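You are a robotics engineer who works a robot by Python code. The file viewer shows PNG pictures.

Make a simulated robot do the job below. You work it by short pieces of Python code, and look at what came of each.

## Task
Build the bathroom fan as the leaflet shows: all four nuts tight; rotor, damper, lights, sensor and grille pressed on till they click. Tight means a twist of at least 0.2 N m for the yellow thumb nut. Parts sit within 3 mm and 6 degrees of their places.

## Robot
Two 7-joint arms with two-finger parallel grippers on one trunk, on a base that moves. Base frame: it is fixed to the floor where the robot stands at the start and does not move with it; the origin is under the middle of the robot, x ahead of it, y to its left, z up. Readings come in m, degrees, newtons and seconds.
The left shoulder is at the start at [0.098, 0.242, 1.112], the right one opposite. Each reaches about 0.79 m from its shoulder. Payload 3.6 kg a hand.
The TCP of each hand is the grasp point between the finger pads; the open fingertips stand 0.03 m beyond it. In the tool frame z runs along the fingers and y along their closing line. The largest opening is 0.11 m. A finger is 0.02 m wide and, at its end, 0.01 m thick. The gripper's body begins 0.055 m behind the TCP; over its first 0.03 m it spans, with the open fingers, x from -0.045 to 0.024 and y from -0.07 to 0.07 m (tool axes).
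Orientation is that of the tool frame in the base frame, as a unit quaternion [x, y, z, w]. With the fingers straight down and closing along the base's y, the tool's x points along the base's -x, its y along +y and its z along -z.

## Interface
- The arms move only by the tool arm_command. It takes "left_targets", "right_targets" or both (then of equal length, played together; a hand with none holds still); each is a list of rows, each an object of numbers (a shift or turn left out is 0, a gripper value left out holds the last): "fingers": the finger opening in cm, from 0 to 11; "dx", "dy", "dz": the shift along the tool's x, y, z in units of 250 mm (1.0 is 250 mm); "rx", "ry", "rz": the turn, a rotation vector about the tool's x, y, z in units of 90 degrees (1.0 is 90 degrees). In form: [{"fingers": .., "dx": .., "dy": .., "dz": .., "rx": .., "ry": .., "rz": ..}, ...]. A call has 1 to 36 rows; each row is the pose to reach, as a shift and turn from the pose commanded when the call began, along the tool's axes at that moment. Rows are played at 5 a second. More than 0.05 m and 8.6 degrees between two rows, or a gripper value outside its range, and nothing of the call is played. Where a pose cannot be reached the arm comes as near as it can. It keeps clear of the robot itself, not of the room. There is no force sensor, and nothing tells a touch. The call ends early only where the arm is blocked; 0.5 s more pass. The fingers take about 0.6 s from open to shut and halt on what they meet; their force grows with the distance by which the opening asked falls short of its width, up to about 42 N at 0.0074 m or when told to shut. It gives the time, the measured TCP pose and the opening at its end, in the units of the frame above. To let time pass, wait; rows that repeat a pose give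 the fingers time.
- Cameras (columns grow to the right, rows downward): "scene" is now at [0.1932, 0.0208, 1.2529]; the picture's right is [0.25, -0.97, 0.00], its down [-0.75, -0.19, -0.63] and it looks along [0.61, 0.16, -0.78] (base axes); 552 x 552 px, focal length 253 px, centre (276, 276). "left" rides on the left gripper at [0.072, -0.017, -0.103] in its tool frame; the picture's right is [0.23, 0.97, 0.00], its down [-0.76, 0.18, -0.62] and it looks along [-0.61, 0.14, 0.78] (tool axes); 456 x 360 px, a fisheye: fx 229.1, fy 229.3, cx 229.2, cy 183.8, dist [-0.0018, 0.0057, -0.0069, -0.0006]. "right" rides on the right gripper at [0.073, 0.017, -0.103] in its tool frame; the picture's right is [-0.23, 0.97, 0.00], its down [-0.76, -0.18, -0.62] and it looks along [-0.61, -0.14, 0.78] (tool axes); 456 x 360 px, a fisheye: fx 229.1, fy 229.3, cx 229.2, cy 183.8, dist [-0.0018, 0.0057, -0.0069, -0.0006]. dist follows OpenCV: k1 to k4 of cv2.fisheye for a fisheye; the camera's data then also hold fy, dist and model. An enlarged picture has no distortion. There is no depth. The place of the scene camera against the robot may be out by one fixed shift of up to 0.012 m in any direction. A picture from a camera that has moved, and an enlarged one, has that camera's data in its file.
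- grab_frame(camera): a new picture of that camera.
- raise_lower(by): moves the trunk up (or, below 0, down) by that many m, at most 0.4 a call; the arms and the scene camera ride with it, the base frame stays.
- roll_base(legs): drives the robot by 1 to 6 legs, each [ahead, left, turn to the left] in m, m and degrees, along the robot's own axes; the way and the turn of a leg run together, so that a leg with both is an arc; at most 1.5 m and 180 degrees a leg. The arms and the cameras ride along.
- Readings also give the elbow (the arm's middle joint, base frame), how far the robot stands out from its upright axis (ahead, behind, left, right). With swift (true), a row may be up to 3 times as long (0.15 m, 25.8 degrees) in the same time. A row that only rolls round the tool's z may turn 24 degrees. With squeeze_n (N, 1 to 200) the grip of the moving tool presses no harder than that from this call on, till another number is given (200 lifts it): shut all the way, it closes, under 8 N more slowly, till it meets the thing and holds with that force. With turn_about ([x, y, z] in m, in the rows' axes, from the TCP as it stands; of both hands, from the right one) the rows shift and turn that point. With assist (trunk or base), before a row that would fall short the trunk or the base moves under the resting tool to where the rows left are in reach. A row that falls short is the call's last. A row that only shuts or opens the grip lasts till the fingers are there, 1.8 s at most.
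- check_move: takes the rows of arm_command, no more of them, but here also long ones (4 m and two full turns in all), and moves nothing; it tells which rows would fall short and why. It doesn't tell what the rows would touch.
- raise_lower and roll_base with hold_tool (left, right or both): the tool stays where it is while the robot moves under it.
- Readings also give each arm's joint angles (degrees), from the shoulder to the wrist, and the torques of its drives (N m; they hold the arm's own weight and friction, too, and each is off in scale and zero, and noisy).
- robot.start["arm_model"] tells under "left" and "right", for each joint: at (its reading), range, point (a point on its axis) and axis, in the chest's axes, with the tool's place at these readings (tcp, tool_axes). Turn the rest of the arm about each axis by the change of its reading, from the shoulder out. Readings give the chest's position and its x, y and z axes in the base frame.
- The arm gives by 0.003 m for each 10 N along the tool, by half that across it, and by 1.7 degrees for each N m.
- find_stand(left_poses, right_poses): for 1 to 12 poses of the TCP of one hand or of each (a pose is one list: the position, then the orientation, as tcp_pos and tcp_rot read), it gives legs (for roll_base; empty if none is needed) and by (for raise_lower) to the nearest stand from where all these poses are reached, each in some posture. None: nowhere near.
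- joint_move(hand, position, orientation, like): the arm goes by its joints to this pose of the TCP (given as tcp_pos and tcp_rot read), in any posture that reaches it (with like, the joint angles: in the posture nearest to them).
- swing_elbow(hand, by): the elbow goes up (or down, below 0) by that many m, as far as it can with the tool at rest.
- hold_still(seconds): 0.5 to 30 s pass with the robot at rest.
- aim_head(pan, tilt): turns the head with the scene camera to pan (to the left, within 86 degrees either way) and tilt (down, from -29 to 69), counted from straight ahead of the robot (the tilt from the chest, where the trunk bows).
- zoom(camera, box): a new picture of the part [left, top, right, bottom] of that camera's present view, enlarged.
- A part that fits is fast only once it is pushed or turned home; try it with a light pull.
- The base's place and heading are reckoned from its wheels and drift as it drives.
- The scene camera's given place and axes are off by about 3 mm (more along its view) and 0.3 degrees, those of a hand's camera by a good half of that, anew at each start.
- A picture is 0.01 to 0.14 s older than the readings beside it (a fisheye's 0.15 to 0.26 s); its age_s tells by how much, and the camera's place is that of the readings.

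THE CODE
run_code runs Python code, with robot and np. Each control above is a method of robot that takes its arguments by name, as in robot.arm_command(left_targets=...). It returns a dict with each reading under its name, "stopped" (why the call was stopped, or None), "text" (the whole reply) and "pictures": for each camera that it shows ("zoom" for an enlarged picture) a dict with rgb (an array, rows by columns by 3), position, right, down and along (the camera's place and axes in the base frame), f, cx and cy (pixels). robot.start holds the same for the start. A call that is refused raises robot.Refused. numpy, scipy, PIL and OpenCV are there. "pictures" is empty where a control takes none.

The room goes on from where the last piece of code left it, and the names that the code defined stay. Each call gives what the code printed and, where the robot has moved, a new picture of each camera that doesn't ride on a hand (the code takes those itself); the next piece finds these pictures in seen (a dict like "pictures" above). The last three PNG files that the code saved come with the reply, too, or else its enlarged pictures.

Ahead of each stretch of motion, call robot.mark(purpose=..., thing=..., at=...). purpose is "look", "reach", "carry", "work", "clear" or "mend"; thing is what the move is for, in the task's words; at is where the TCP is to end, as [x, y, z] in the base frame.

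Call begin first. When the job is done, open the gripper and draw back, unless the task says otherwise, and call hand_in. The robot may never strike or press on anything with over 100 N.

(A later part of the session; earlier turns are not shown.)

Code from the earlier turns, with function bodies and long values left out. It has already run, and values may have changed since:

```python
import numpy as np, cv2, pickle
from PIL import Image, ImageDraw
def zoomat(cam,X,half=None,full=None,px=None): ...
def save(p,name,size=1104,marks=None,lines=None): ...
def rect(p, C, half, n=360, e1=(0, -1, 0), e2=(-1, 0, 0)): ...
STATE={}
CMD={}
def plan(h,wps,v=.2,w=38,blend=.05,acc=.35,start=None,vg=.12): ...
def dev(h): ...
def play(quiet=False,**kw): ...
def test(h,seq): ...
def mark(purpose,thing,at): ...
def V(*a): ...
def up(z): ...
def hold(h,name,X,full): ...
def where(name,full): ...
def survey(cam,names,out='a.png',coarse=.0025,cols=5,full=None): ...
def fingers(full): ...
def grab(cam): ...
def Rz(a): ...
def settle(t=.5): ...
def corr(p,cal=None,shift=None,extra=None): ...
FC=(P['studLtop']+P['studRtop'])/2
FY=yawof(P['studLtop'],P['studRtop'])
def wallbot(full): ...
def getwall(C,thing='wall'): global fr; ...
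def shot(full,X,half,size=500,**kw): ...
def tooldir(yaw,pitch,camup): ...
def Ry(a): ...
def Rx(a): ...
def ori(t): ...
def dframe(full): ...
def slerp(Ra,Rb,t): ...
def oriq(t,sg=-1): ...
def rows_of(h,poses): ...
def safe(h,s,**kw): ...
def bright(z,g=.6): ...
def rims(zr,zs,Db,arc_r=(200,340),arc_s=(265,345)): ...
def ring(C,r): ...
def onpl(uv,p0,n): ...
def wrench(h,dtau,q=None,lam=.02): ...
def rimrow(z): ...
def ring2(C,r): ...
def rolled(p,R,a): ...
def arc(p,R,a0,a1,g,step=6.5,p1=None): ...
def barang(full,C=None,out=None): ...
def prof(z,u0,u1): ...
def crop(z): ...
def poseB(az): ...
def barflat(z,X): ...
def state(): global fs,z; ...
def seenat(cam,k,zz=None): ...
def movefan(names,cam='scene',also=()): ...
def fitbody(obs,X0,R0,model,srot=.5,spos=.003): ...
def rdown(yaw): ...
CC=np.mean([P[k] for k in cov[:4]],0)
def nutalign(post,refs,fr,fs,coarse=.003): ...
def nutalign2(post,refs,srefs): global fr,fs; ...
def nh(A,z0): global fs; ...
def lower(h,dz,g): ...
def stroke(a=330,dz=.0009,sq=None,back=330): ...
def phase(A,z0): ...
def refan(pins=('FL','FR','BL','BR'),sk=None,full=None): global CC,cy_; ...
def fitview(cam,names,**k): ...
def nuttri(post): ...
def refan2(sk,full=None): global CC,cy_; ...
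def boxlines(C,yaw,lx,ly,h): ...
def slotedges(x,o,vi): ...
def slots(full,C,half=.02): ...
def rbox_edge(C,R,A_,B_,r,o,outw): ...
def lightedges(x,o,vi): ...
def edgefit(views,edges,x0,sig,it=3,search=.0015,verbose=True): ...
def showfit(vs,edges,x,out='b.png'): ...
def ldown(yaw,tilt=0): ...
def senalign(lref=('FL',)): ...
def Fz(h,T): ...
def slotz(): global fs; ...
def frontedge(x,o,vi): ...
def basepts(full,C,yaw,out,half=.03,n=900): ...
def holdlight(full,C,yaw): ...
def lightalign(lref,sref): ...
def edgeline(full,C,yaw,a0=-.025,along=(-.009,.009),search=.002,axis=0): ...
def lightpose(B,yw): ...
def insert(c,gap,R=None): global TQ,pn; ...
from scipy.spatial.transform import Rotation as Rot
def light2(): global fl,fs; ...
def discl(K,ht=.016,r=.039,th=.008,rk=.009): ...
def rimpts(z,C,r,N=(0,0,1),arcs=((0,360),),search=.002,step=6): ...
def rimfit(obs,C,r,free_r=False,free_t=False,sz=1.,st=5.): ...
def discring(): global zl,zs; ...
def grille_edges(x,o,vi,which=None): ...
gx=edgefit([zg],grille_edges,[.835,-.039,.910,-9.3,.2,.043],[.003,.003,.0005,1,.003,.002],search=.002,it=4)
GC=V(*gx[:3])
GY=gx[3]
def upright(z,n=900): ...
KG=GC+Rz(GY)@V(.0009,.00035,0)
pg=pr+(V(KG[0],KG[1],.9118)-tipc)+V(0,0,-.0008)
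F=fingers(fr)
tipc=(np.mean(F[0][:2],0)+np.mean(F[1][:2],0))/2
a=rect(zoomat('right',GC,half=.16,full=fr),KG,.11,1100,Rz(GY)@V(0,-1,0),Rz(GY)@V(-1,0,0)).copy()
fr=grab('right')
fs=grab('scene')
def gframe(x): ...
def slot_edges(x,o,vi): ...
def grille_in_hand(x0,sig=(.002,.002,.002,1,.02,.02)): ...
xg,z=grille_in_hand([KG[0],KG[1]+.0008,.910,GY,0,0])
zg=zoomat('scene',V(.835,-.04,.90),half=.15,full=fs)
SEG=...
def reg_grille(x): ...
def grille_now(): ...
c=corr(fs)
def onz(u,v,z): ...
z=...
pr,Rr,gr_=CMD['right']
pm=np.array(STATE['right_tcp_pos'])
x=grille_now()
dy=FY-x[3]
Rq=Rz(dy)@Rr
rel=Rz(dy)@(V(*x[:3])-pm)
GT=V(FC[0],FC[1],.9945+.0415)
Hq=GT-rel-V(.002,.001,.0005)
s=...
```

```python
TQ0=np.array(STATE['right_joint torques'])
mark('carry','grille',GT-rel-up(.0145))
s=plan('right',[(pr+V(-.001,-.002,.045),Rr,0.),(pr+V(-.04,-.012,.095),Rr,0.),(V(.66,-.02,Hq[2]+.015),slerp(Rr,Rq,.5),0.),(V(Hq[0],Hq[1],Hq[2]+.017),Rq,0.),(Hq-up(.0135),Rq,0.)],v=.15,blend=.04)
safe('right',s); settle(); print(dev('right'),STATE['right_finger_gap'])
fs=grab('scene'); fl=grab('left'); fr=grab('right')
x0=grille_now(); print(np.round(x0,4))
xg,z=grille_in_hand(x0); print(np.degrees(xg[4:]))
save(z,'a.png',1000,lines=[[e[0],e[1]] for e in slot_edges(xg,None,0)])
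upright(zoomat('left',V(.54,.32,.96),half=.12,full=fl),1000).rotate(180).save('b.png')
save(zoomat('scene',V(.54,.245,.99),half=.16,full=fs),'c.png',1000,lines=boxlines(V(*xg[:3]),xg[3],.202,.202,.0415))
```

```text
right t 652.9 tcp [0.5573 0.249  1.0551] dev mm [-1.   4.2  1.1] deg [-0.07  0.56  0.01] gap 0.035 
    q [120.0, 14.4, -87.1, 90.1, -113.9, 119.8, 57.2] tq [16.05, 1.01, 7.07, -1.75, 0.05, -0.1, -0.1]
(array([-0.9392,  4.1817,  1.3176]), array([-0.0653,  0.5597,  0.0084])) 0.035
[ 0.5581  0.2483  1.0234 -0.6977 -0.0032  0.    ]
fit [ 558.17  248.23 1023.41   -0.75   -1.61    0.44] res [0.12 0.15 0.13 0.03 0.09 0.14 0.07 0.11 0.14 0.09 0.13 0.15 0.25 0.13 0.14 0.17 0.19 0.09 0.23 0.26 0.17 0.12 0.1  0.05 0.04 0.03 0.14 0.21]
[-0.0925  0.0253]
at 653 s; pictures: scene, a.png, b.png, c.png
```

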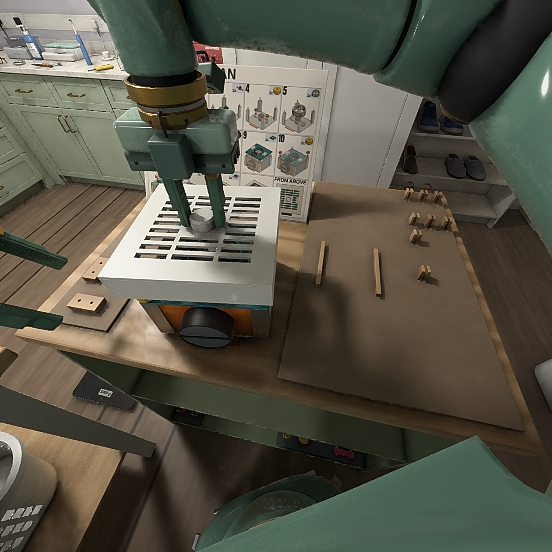

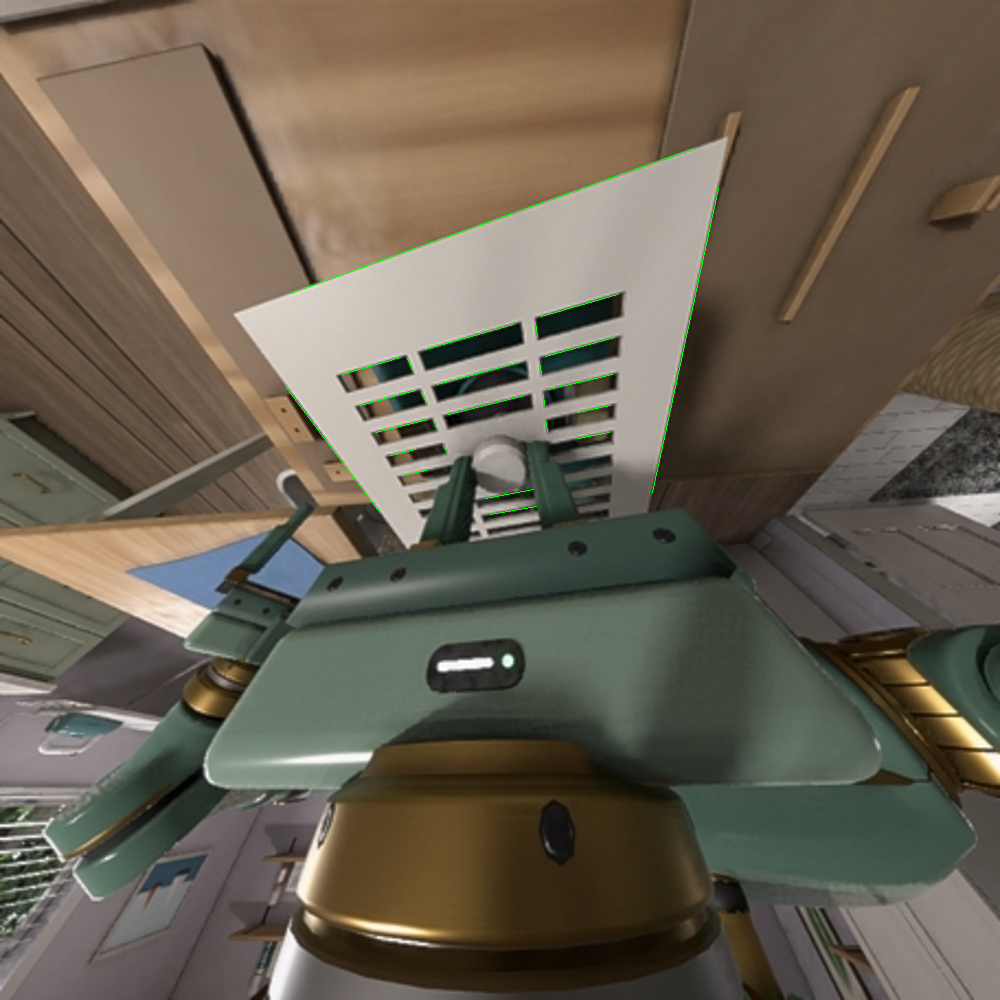

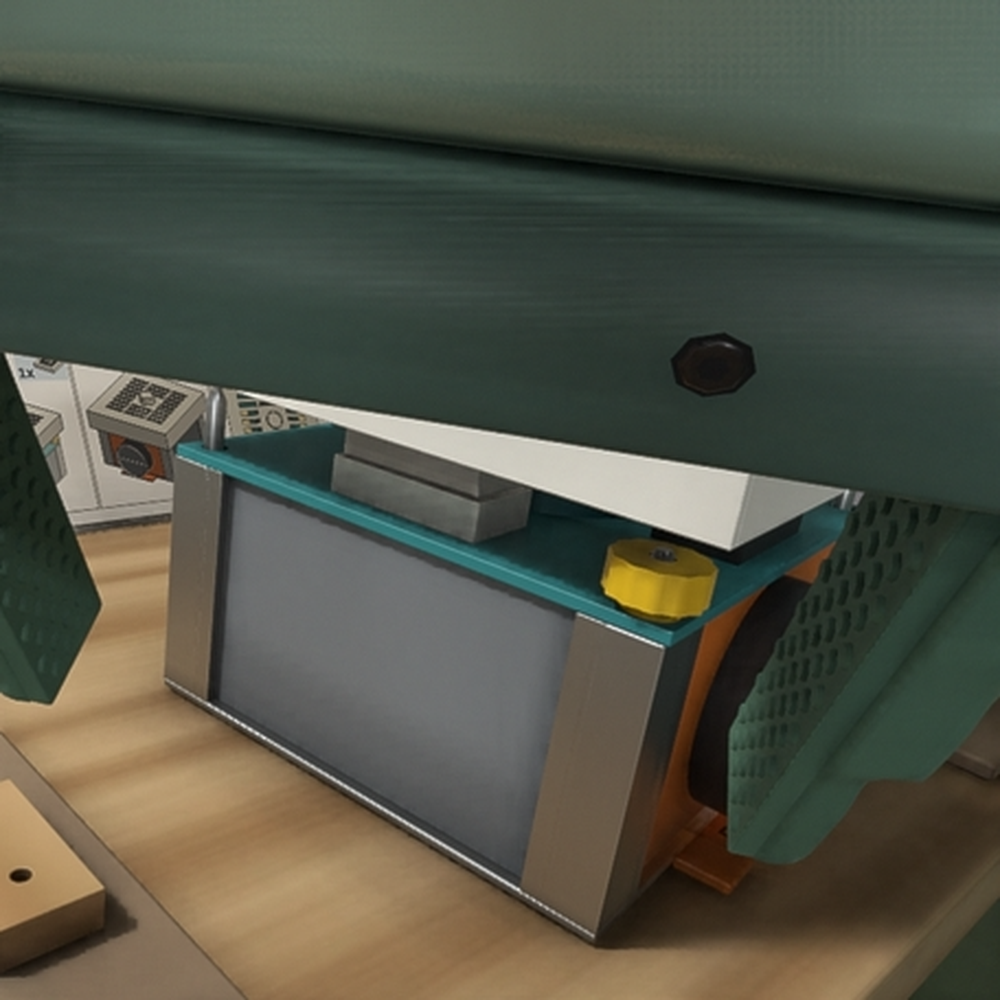

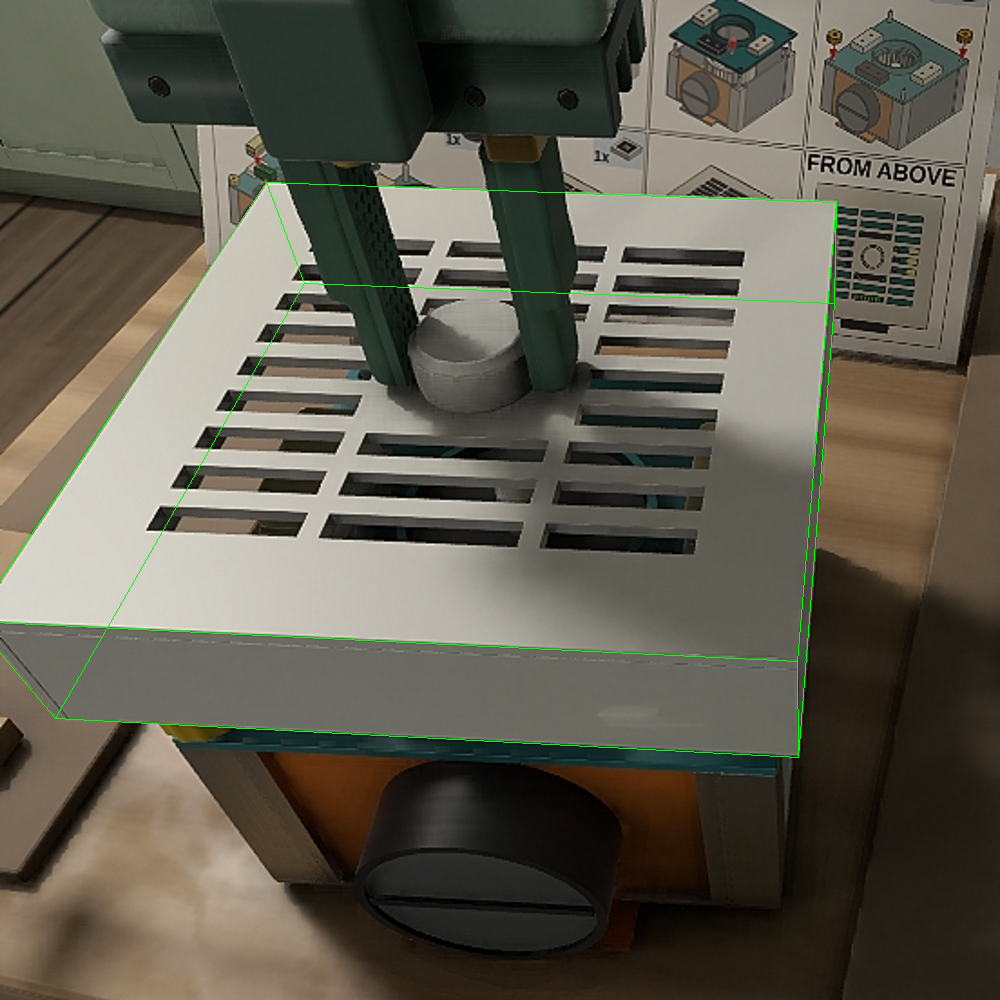

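```python
def g_edges(x,o,vi):
    C,R=gframe(x); a=.101; h=.0415; E=[]
    for nm,segs in SEG[vi].items():
        n,t={'n':(V(-1,0,0),V(0,1,0)),'f':(V(1,0,0),V(0,1,0)),'l':(V(0,1,0),V(1,0,0)),'r':(V(0,-1,0),V(1,0,0))}[nm[0]]
        if nm[1]=='v':
            for s0,h0,h1 in segs: E.append((C+R@(n*a+t*s0-up(h0)),C+R@(n*a+t*s0-up(h1)),0))
        else:
            for s0,s1 in segs: E.append((C+R@(n*a+t*s0-up(h*int(nm[1]))),C+R@(n*a+t*s1-up(h*int(nm[1]))),0))
    return E
def cover_edges(x,o,vi):
    C=V(x[0],x[1],x[2]); R=Rz(x[3]); a=.09; f=lambda u,v,w=0: C+R@V(u,v,w)
    if CV[vi]=='scene': return [(f(-a,-.085,-.003),f(-a,-.04,-.003),0),(f(-a,.04,-.003),f(-a,.085,-.003),0),(f(-a,-a,-.006),f(-a,-a,-.04),0),(f(-a,-a,-.04),f(-a,-a,-.08),0),(f(-a,a,-.006),f(-a,a,-.04),0),(f(-a,a,-.04),f(-a,a,-.08),0)]
    return [(f(-.06,a,0),f(0,a,0),0),(f(0,a,0),f(.085,a,0),0),(f(a,a,-.006),f(a,a,-.04),0),(f(a,a,-.04),f(a,a,-.08),0),(f(-a,a,-.006),f(-a,a,-.04),0),(f(-a,a,-.04),f(-a,a,-.08),0)]
survey('left',['FL'],out='c.png',full=fl,coarse=.003); fitview('left',['FL'])
zs=zoomat('scene',V(.53,.245,.98),half=.18,full=fs); zl=zoomat('left',V(.54,.33,.95),half=.12,full=fl)
CV=['scene','left']
xc=edgefit([zs,zl],cover_edges,[CC[0],CC[1],.9535,FY],[.002,.002,.0005,.5],search=.0015)
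SEG=[{'n0':[(-.09,0),(0,.09)],'n1':[(-.09,0),(0,.09)],'f0':[(-.095,-.03)],'l0':[(-.09,0),(0,.09)],'r0':[(-.09,0),(0,.09)]},
     {'l1':[(-.095,-.05),(-.05,.02)],'n1':[(.06,.098)],'nv':[(.101,.030,.040)]}]
xs=edgefit([zs,zl],g_edges,xg,[.002,.002,.002,.5,.01,.01],search=.002,it=4)
print('grille-fan',np.round((xs[:2]-FC[:2])*1000,2),'rim z %.4f'%(xs[2]-.0415),'yaw %.2f'%(xs[3]-FY),'tilt',np.round(np.degrees(xs[4:]),2))
save(zs,'a.png',1000,lines=[[e[0],e[1]] for e in g_edges(xs,None,0)+cover_edges(xc,None,0)])
save(zl,'b.png',1000,lines=[[e[0],e[1]] for e in g_edges(xs,None,1)+cover_edges(xc,None,1)])
```

```text
l FL r2.00 q0.08 [-0.15 -0.76]
view left [ 0.02 -0.    0.03] [ 0.23  0.12 -0.12] res [0.01]
fit [560.99 245.11 954.27  -0.71] res [0.33 0.16 0.09 0.11 0.06 0.04 0.03 0.01 0.06 0.07 0.13 0.04]
fit [ 558.27  248.15 1023.65   -0.84   -5.71   -1.07] res [0.18 0.23 0.03 0.03 0.08 0.04 0.03 0.07 0.02 0.04 0.06 0.11 0.01]
grille-fan [-2.64  2.92] rim z 0.9822 yaw -0.22 tilt [-0.33 -0.06]
at 653 s; pictures: c.png, a.png, b.png
```

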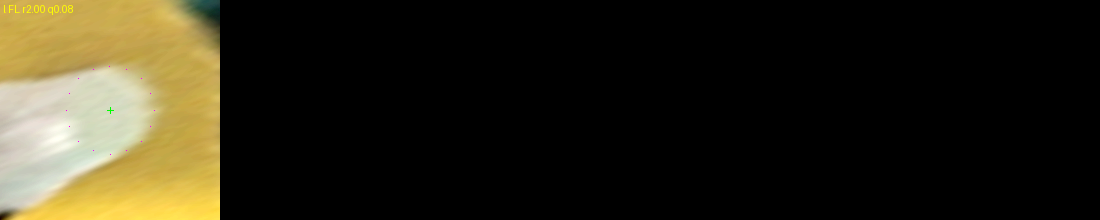

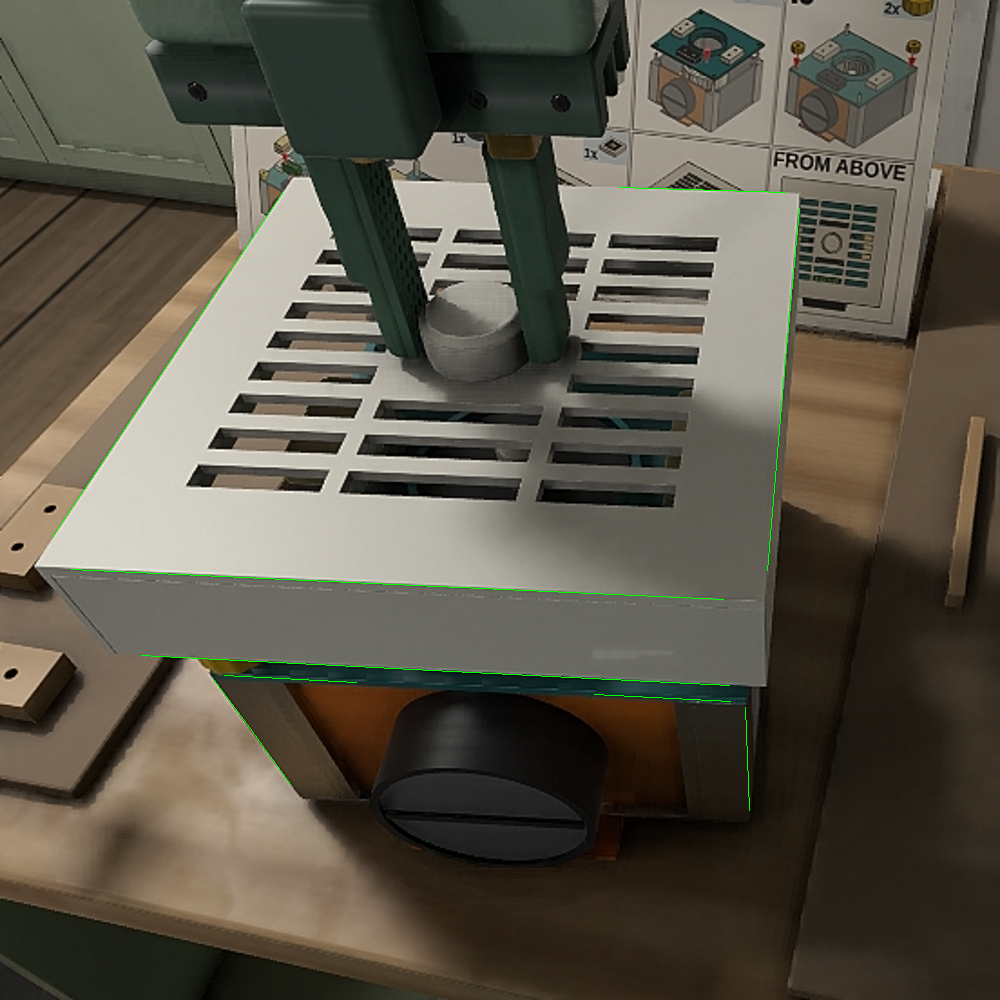

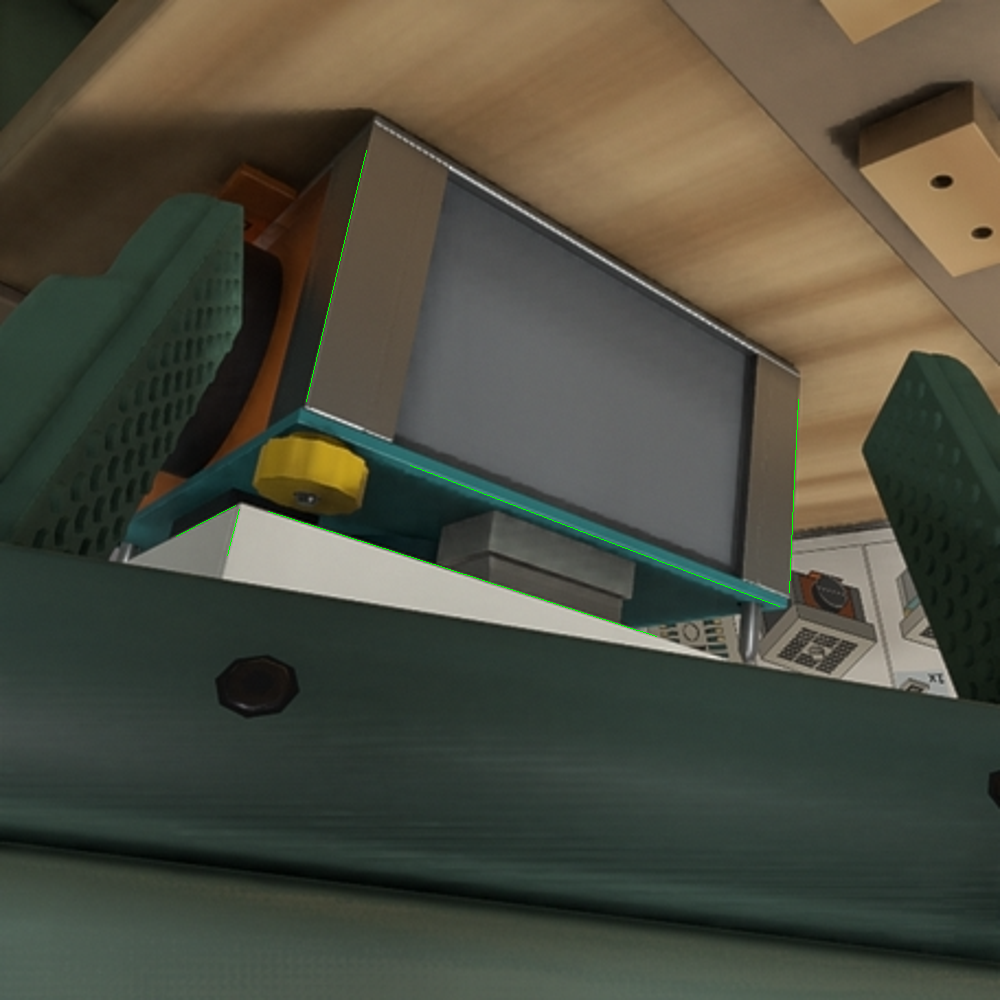

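```python
reg_grille(xg)
pr,Rr,gr_=CMD['right']
Rq=Rot.from_rotvec(np.radians([.15,0,.1])).as_matrix()@Rr
c=V(.0025,-.003,-.007)
mark('carry','grille',np.array(STATE['right_tcp_pos'])+c)
play(right=[(pr+c*V(.8,.8,.35),Rq,0.),(pr+c,Rq,0.)],quiet=True); settle(); print(dev('right'))
def gmeasure(pics=True,search=.0015):
    global fs,fl,fr,xs,xc,xg
    fs=grab('scene'); fl=grab('left'); fr=grab('right')
    xg,z=grille_in_hand(grille_now())
    zs=zoomat('scene',V(.53,.245,.96),half=.18,full=fs); zl=zoomat('left',V(.54,.33,.95),half=.12,full=fl)
    xc=edgefit([zs,zl],cover_edges,[CC[0],CC[1],.9535,FY],[.002,.002,.0005,.5],search=.0012)
    xs=edgefit([zs,zl],g_edges,xg,[.002,.002,.002,.5,.01,.01],search=search,it=4)
    print('hand: grille-fan',np.round((xg[:2]-xc[:2])*1000,2),'rim z %.4f'%(xg[2]-.0415),'yaw %.2f'%(xg[3]-xc[3]),'tilt',np.round(np.degrees(xg[4:]),2))
    print('cams: grille-fan',np.round((xs[:2]-xc[:2])*1000,2),'rim z %.4f'%(xs[2]-.0415),'yaw %.2f'%(xs[3]-xc[3]),'tilt',np.round(np.degrees(xs[4:]),2))
    if pics:
        save(zs,'a.png',900,lines=[[e[0],e[1]] for e in g_edges(xs,None,0)+cover_edges(xc,None,0)])
        save(zl,'b.png',900,lines=[[e[0],e[1]] for e in g_edges(xs,None,1)+cover_edges(xc,None,1)]); Image.open('b.png').rotate(180).save('b.png')
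gmeasure()
```

```text
(array([-0.5392,  1.6817,  2.2176]), array([ 0.1273,  0.4429, -0.0897]))
fit [ 560.67  244.56 1017.91   -0.84    7.11    3.39] res [0.13 0.15 0.1  0.02 0.09 0.14 0.07 0.04 0.17 0.08 0.17 0.11 0.2  0.09 0.18 0.18 0.18 0.08 0.2  0.29 0.2  0.12 0.15 0.06 0.03 0.04 0.08 0.28]
fit [560.72 244.81 954.4   -0.74] res [0.16 0.3  0.15 0.34 0.11 0.09 0.01 0.01 0.05 0.09 0.2  0.1 ]
fit [ 561.08  244.46 1018.03   -0.81    1.62    1.78] res [0.14 0.18 0.05 0.03 0.06 0.13 0.04 0.1  0.03 0.01 0.17 0.18 0.01]
hand: grille-fan [-0.05 -0.25] rim z 0.9764 yaw -0.09 tilt [0.41 0.19]
cams: grille-fan [ 0.36 -0.34] rim z 0.9765 yaw -0.07 tilt [0.09 0.1 ]
at 655 s; pictures: scene, a.png, b.png
```

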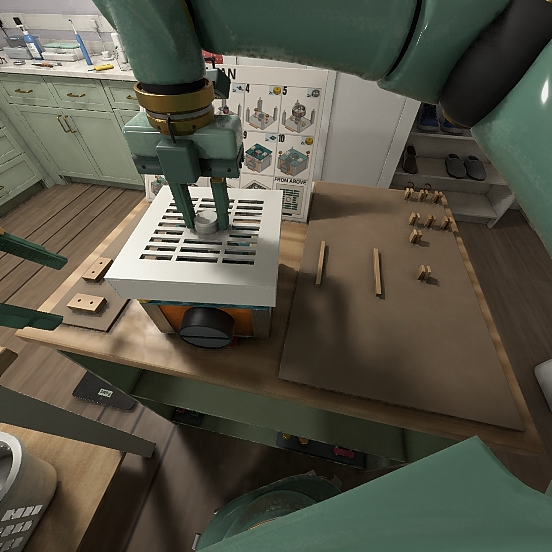

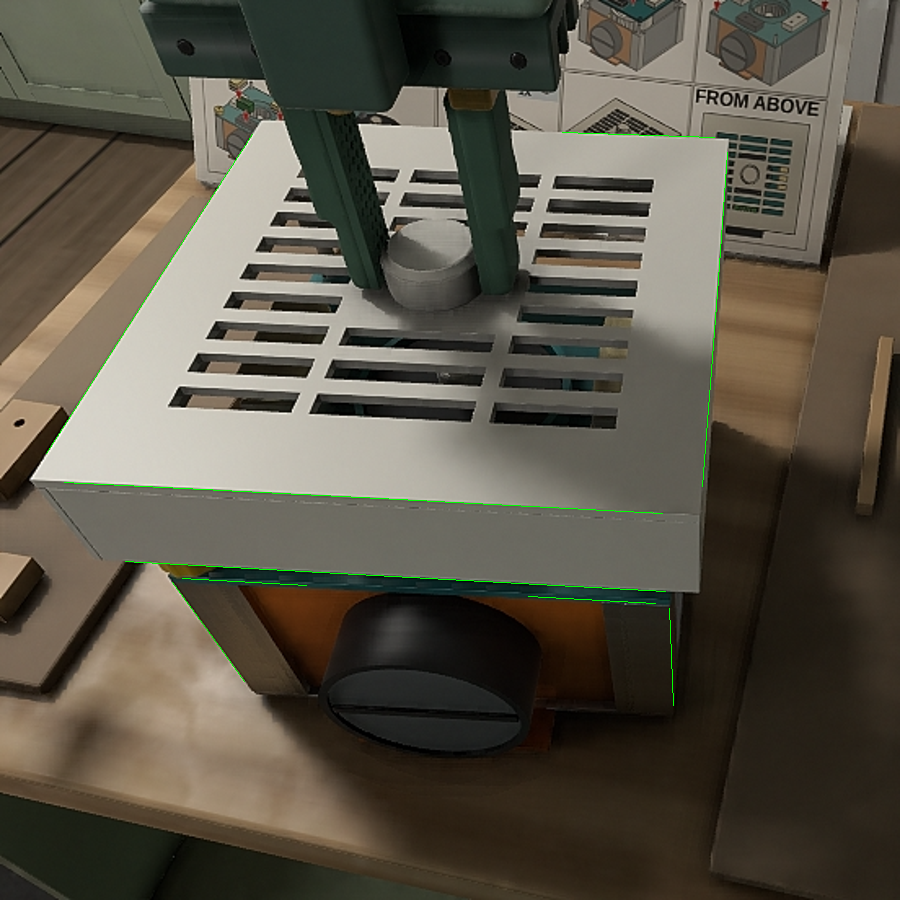

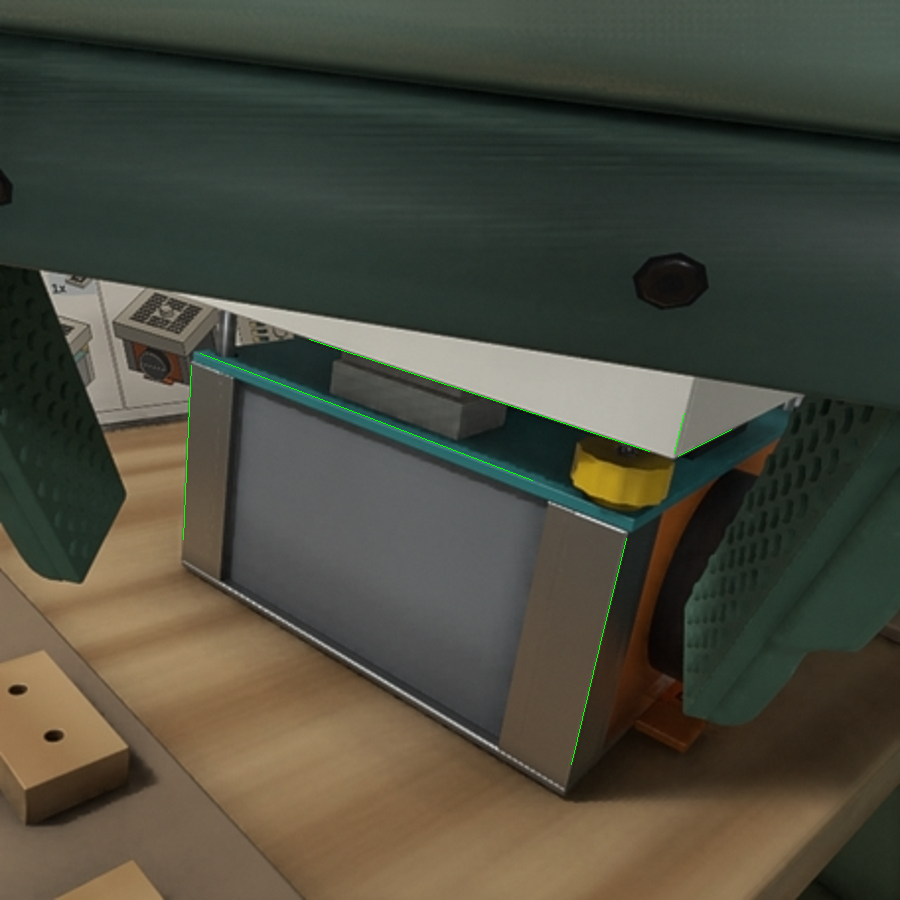

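```python
pr,Rr,gr_=CMD['right']; TQ=np.array(STATE['right_joint torques']); z0=STATE['right_tcp_pos'][2]; dz0=dev('right')[0][2]
pc=pr+V(-.0001,.0003,0)
mark('work','grille',np.array(STATE['right_tcp_pos'])-up(.024))
for rows in ((.002,.005,.008),(.011,.014),(.017,.020),(.023,.025)):
    play(right=[(pc-up(a),Rr,0.) for a in rows],quiet=True)
    d=dev('right'); W=Fz('right',TQ); print(rows[-1],d,W,'went %.1f'%((z0-STATE['right_tcp_pos'][2])*1000))
    if d[0][2]-dz0>2.2: break
settle(); gmeasure()
```

```text
0.008 (array([1.6608, 1.9817, 1.8176]), array([0.4735, 0.8989, 0.0271])) [ 0.7 -1.  -0.6] went 8.4
0.014 (array([1.5608, 3.2817, 2.3176]), array([ 0.0134,  0.5582, -0.0899])) [-2.9 -4.  -1. ] went 13.9
0.02 (array([0.1608, 2.7817, 1.7176]), array([0.0137, 0.6726, 0.0249])) [-0.9 -6.5 -1.8] went 20.5
0.025 (array([0.1608, 3.0817, 6.5176]), array([0.0125, 0.5578, 0.1392])) [ 2.8 -4.2 -7. ] went 20.7
fit [560.53 245.21 996.51  -0.57   2.99  -2.03] res [0.21 0.16 0.13 0.02 0.1  0.14 0.1  0.15 0.11 0.23 0.18 0.25 0.17 0.24 0.16 0.19 0.17 0.06 0.2  0.26 0.27 0.11 0.16 0.02 0.06 0.02 0.18 0.22]
fit [559.95 243.89 953.12  -0.6 ] res [0.2  0.19 0.37 0.23 0.04 0.02 0.29 0.11 0.02 0.07 0.04 0.05]
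fit [560.11 245.22 996.55  -0.59  -6.1    3.06] res [0.18 0.36 0.08 0.33 0.15 0.1  0.04 0.17 0.03 0.09 0.15 0.29 0.07]
hand: grille-fan [0.57 1.31] rim z 0.9550 yaw 0.03 tilt [ 0.17 -0.12]
cams: grille-fan [0.16 1.33] rim z 0.9550 yaw 0.01 tilt [-0.35  0.18]
at 658 s; pictures: scene, a.png, b.png
```

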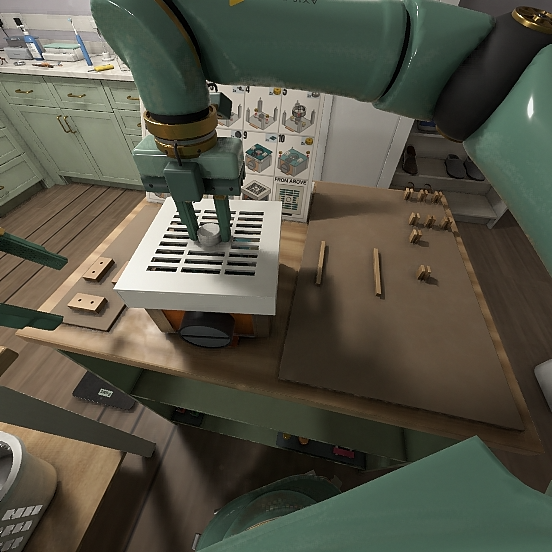

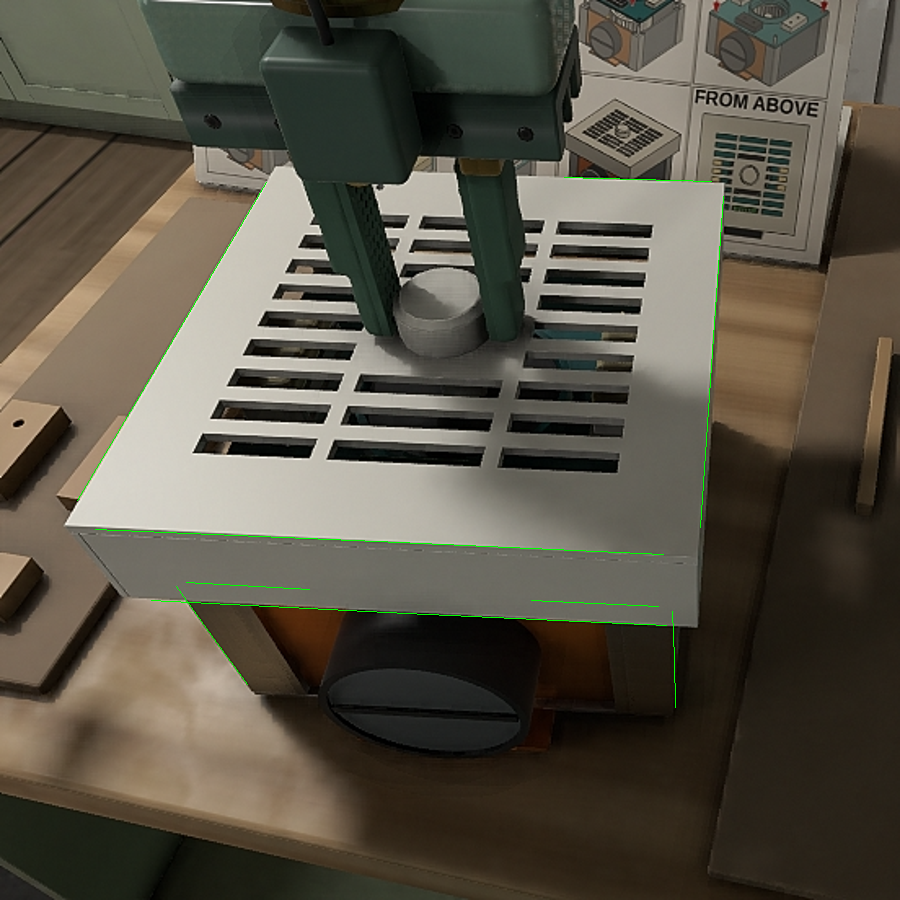

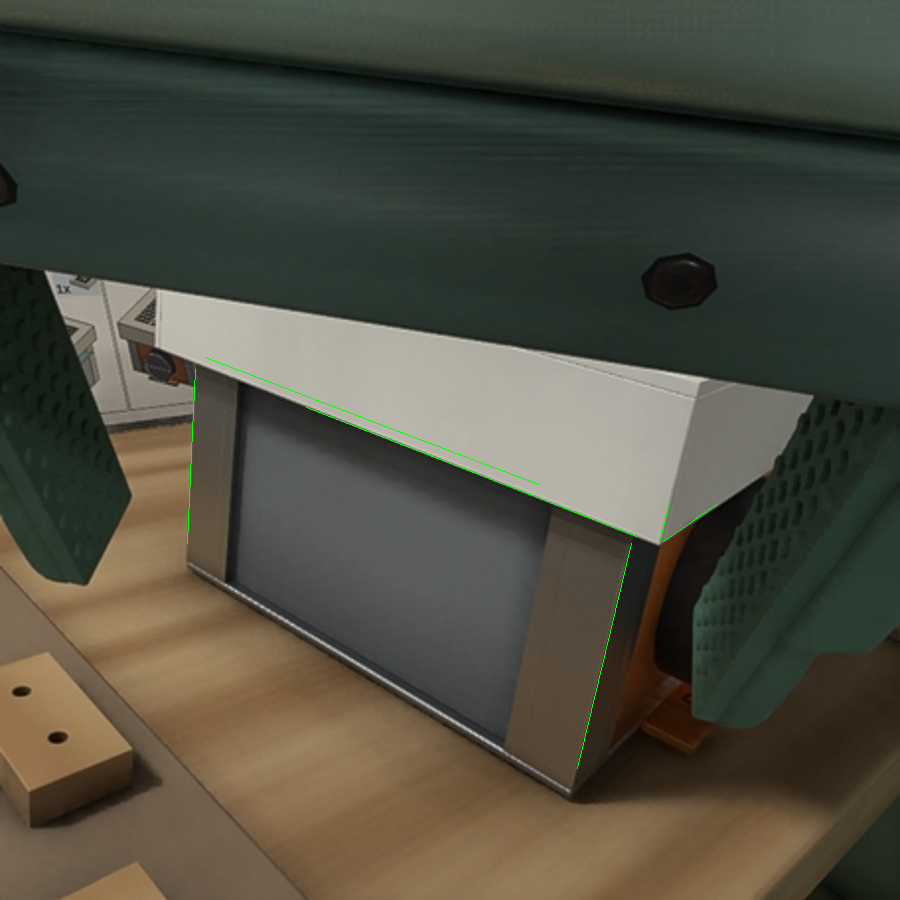

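```python
def cover_edges(x,o,vi):
    C=V(x[0],x[1],x[2]); R=Rz(x[3]); a=.09; f=lambda u,v,w=0: C+R@V(u,v,w)
    if CV[vi]=='scene': return [(f(-a,-a,-.03),f(-a,-a,-.055),0),(f(-a,-a,-.055),f(-a,-a,-.085),0),(f(-a,a,-.03),f(-a,a,-.055),0),(f(-a,a,-.055),f(-a,a,-.085),0)]
    return [(f(a,a,-.02),f(a,a,-.05),0),(f(a,a,-.05),f(a,a,-.08),0),(f(-a,a,-.02),f(-a,a,-.05),0),(f(-a,a,-.05),f(-a,a,-.08),0)]
pr,Rr,gr_=CMD['right']
mark('work','grille',np.array(STATE['right_tcp_pos'])-up(.004))
play(right=[(pr-up(a),Rr,0.) for a in (.0025,.005)],quiet=True)
print(dev('right'),Fz('right',TQ),'went %.1f'%((z0-STATE['right_tcp_pos'][2])*1000))
settle(); print(dev('right'),Fz('right',TQ),'went %.1f'%((z0-STATE['right_tcp_pos'][2])*1000)); gmeasure()
```

```text
(array([ 0.1608,  3.0817, 11.5176]), array([0.0125, 0.5578, 0.1392])) [  0.8  -1.8 -20.8] went 20.7
(array([ 0.1608,  3.0817, 11.4176]), array([0.0125, 0.5578, 0.1392])) [ -1.4  -5.5 -19. ] went 20.8
fit [560.47 245.19 996.49  -0.55   3.59  -1.95] res [0.22 0.15 0.15 0.03 0.11 0.15 0.14 0.16 0.12 0.21 0.24 0.21 0.25 0.18 0.09 0.2  0.16 0.1  0.14 0.24 0.25 0.1  0.15 0.02 0.05 0.02 0.15 0.43]
fit [559.86 243.79 953.5   -0.64] res [0.4  0.17 0.04 0.02 0.07 0.03 0.02 0.03]
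fit [560.09 245.25 996.57  -0.58  -6.32   3.18] res [0.19 0.36 0.08 0.35 0.16 0.11 0.05 0.2  0.03 0.07 0.13 0.31 0.06]
hand: grille-fan [0.62 1.4 ] rim z 0.9550 yaw 0.09 tilt [ 0.21 -0.11]
cams: grille-fan [0.23 1.46] rim z 0.9551 yaw 0.06 tilt [-0.36  0.18]
at 660 s; pictures: scene, a.png, b.png
```

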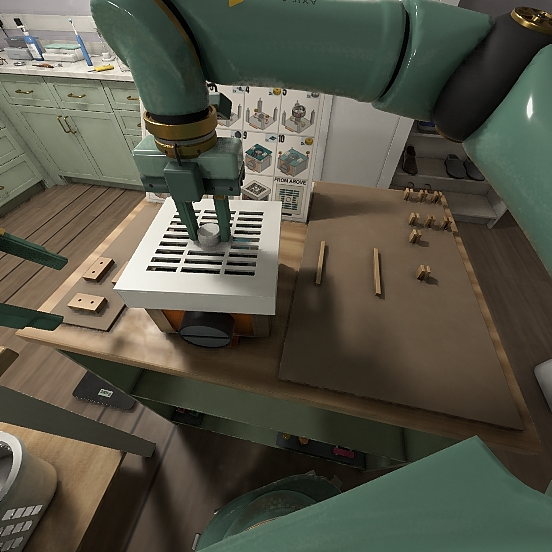

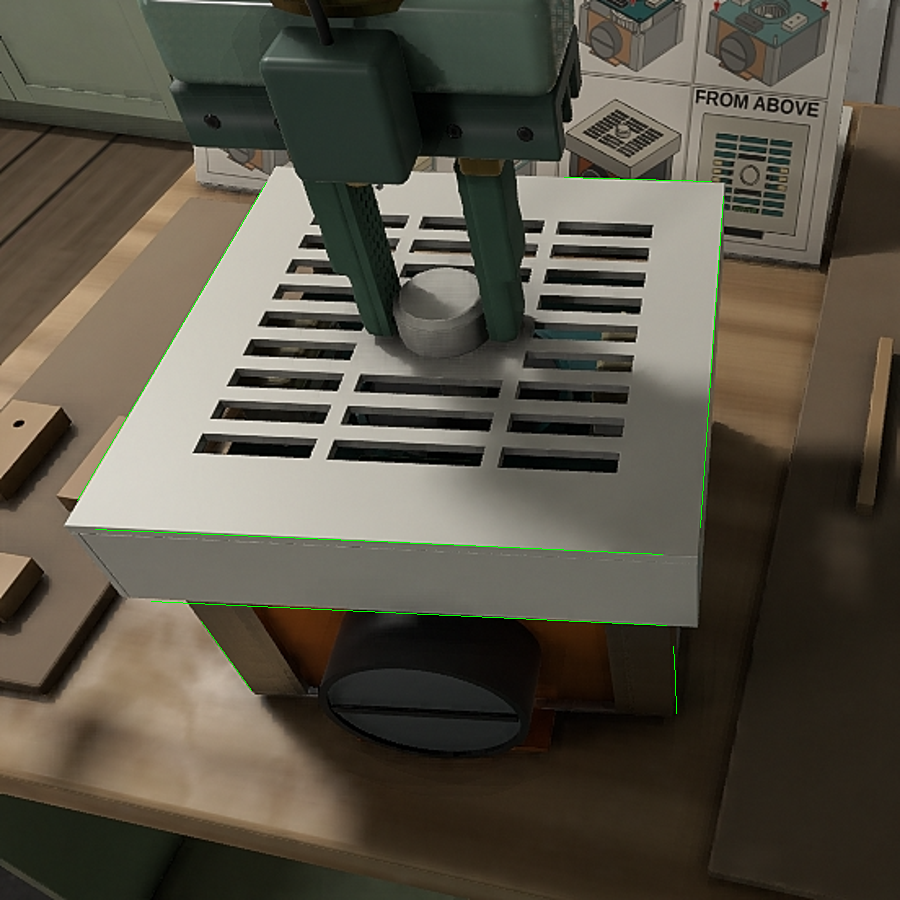

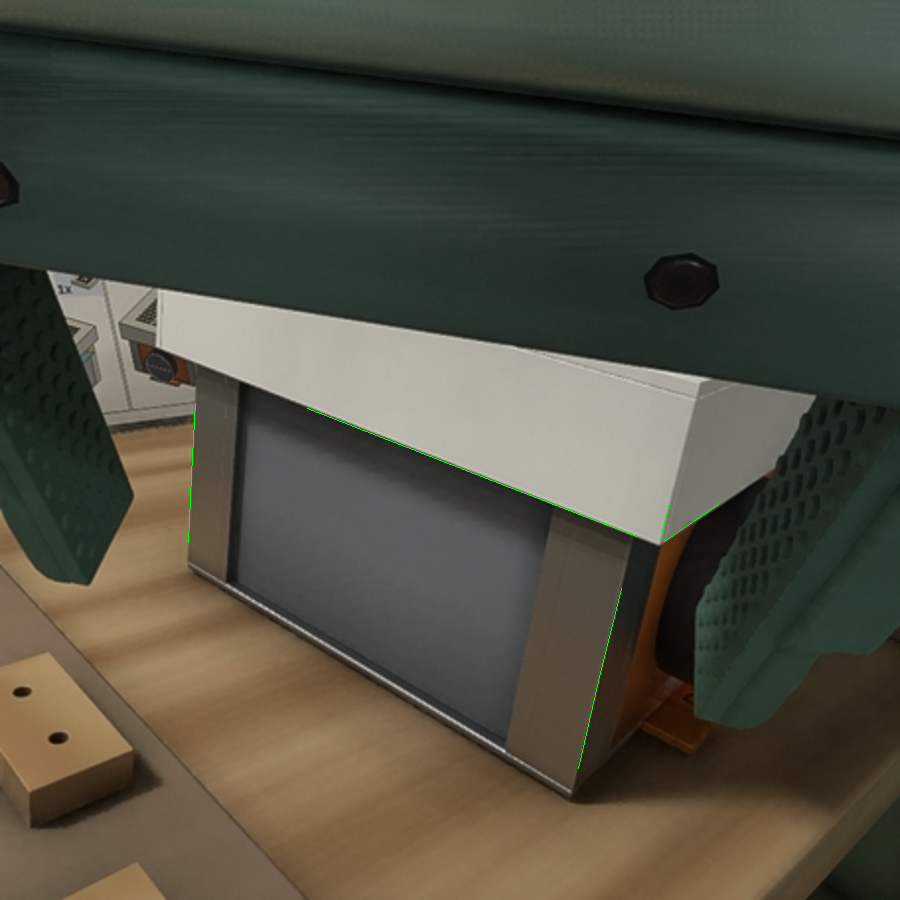

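```python
pr,Rr,gr_=CMD['right']
mark('work','grille',np.array(STATE['right_tcp_pos'])-up(.001))
r=play(right=[(pr-up(a),Rr,0.) for a in (.003,.0055)],quiet=True)
print(dev('right'),Fz('right',TQ),'went %.1f'%((z0-STATE['right_tcp_pos'][2])*1000))
gmeasure()
```

```text
(array([ 0.0608,  2.8817, 16.8176]), array([0.2407, 0.3274, 0.0251])) [ -1.7  -6.2 -32.9] went 20.9
fit [560.95 245.22 996.48  -0.56   6.84  -3.93] res [0.24 0.17 0.11 0.04 0.12 0.14 0.13 0.15 0.14 0.2  0.21 0.22 0.21 0.21 0.05 0.19 0.2  0.12 0.21 0.23 0.26 0.06 0.11 0.03 0.07 0.07 0.22 0.27]
fit [560.23 244.15 953.5   -0.6 ] res [0.2  0.28 0.04 0.03 0.03 0.04 0.02 0.03]
fit [560.11 245.12 996.78  -0.71  -3.52   3.65] res [0.14 0.09 0.03 0.11 0.08 0.37 0.12 0.12 0.13 0.02 0.14 0.13 0.03]
hand: grille-fan [0.72 1.07] rim z 0.9550 yaw 0.04 tilt [ 0.39 -0.23]
cams: grille-fan [-0.12  0.97] rim z 0.9553 yaw -0.11 tilt [-0.2   0.21]
at 660 s; pictures: scene, a.png, b.png
```

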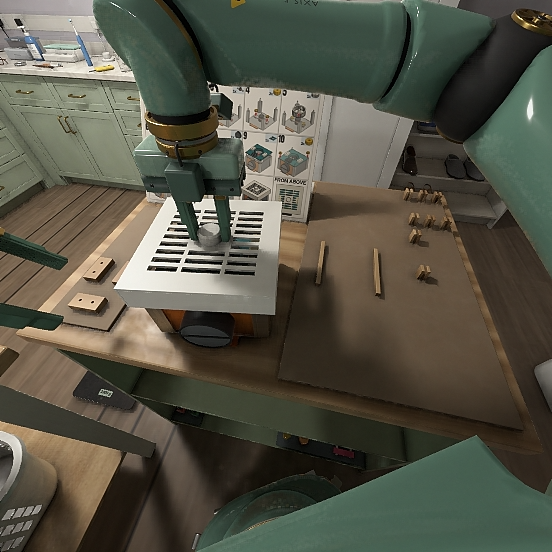

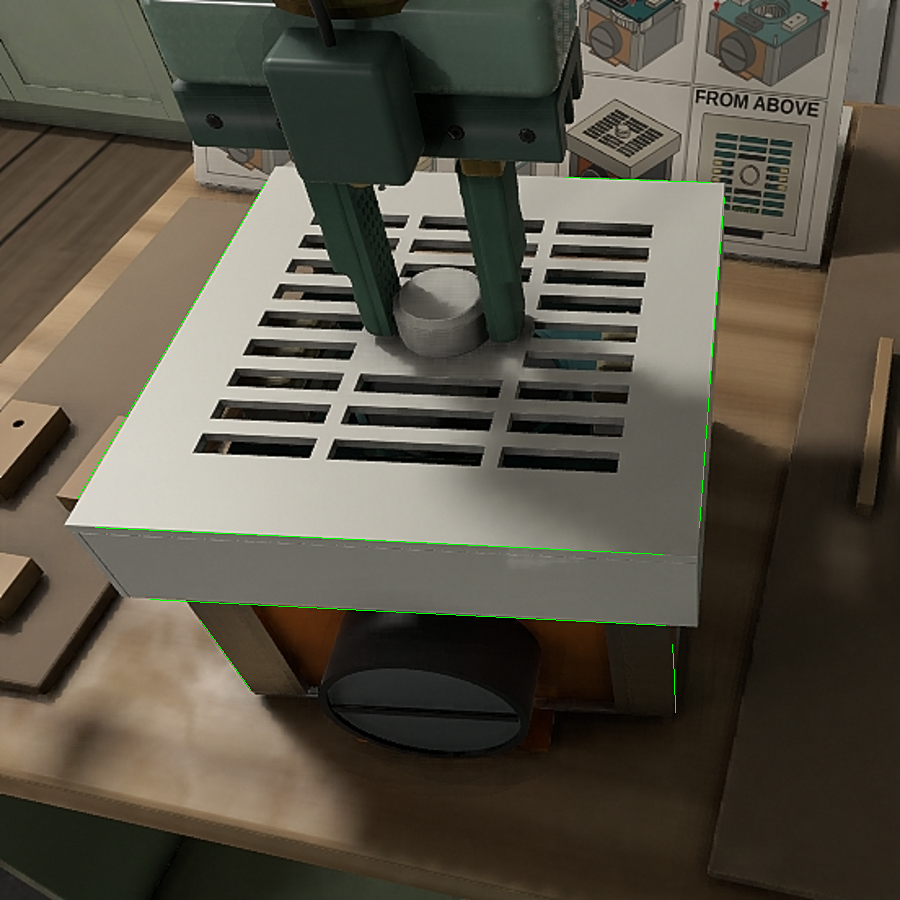

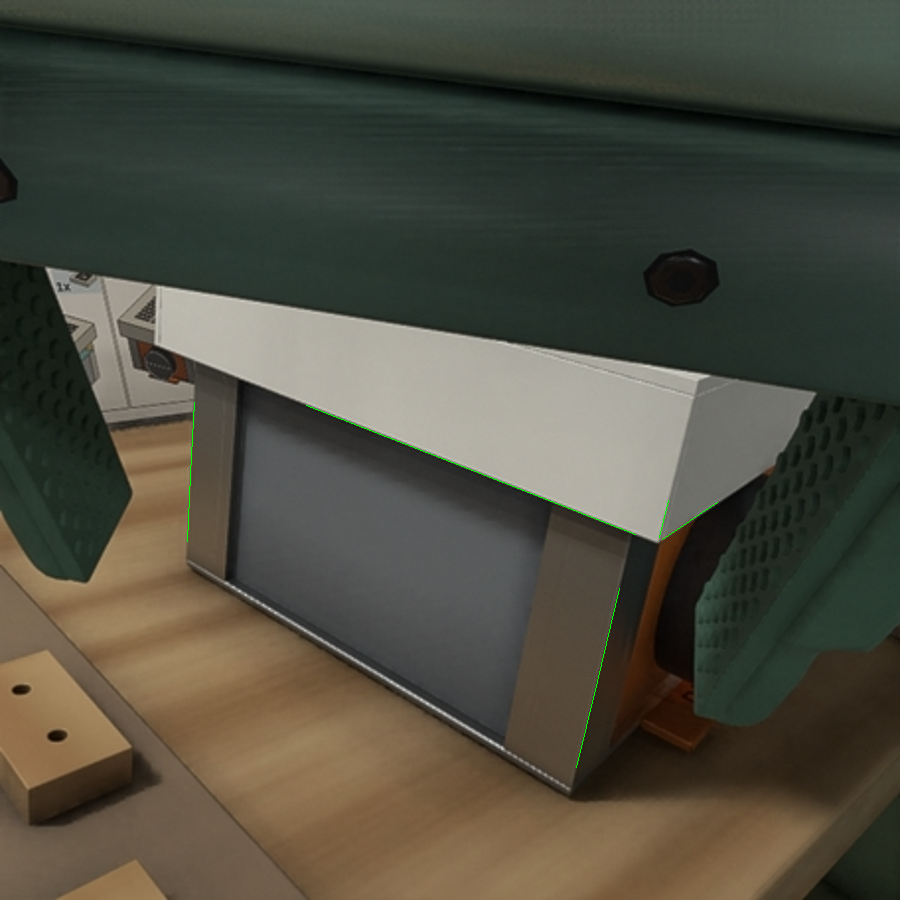

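```python
pr,Rr,gr_=CMD['right']; zb=STATE['right_tcp_pos'][2]
pn=V(pr[0],pr[1],zb+.0002-.0012)
mark('work','grille',np.array(STATE['right_tcp_pos'])+up(.0005))
play(right=[(pr+(pn-pr)*a,Rr,0.) for a in (.35,.75,1.0)]+[(pn+up(.0018),Rr,0.)],quiet=True)
settle(); print(dev('right'),Fz('right',TQ),'rose %.1f'%((STATE['right_tcp_pos'][2]-zb)*1000))
gmeasure()
```

```text
(array([-0.0392,  2.0817,  2.2   ]), array([0.2417, 0.5564, 0.1401])) [2.1 0.2 1.2] rose 3.0
fit [561.58 244.76 999.67  -0.48   2.06   0.31] res [0.21 0.19 0.12 0.03 0.11 0.16 0.16 0.09 0.15 0.16 0.16 0.15 0.18 0.2  0.25 0.19 0.19 0.12 0.19 0.25 0.26 0.08 0.16 0.02 0.05 0.05 0.14 0.32]
fit [560.74 244.59 953.5   -0.74] res [0.2  0.27 0.05 0.07 0.03 0.03 0.05 0.03]
fit [ 561.44  244.44 1000.3    -0.73   -3.12    4.25] res [0.07 0.03 0.04 0.09 0.03 0.36 0.11 0.09 0.21 0.09 0.03 0.1  0.05]
hand: grille-fan [0.84 0.16] rim z 0.9582 yaw 0.26 tilt [0.12 0.02]
cams: grille-fan [ 0.7  -0.15] rim z 0.9588 yaw 0.02 tilt [-0.18  0.24]
at 662 s; pictures: scene, a.png, b.png
```

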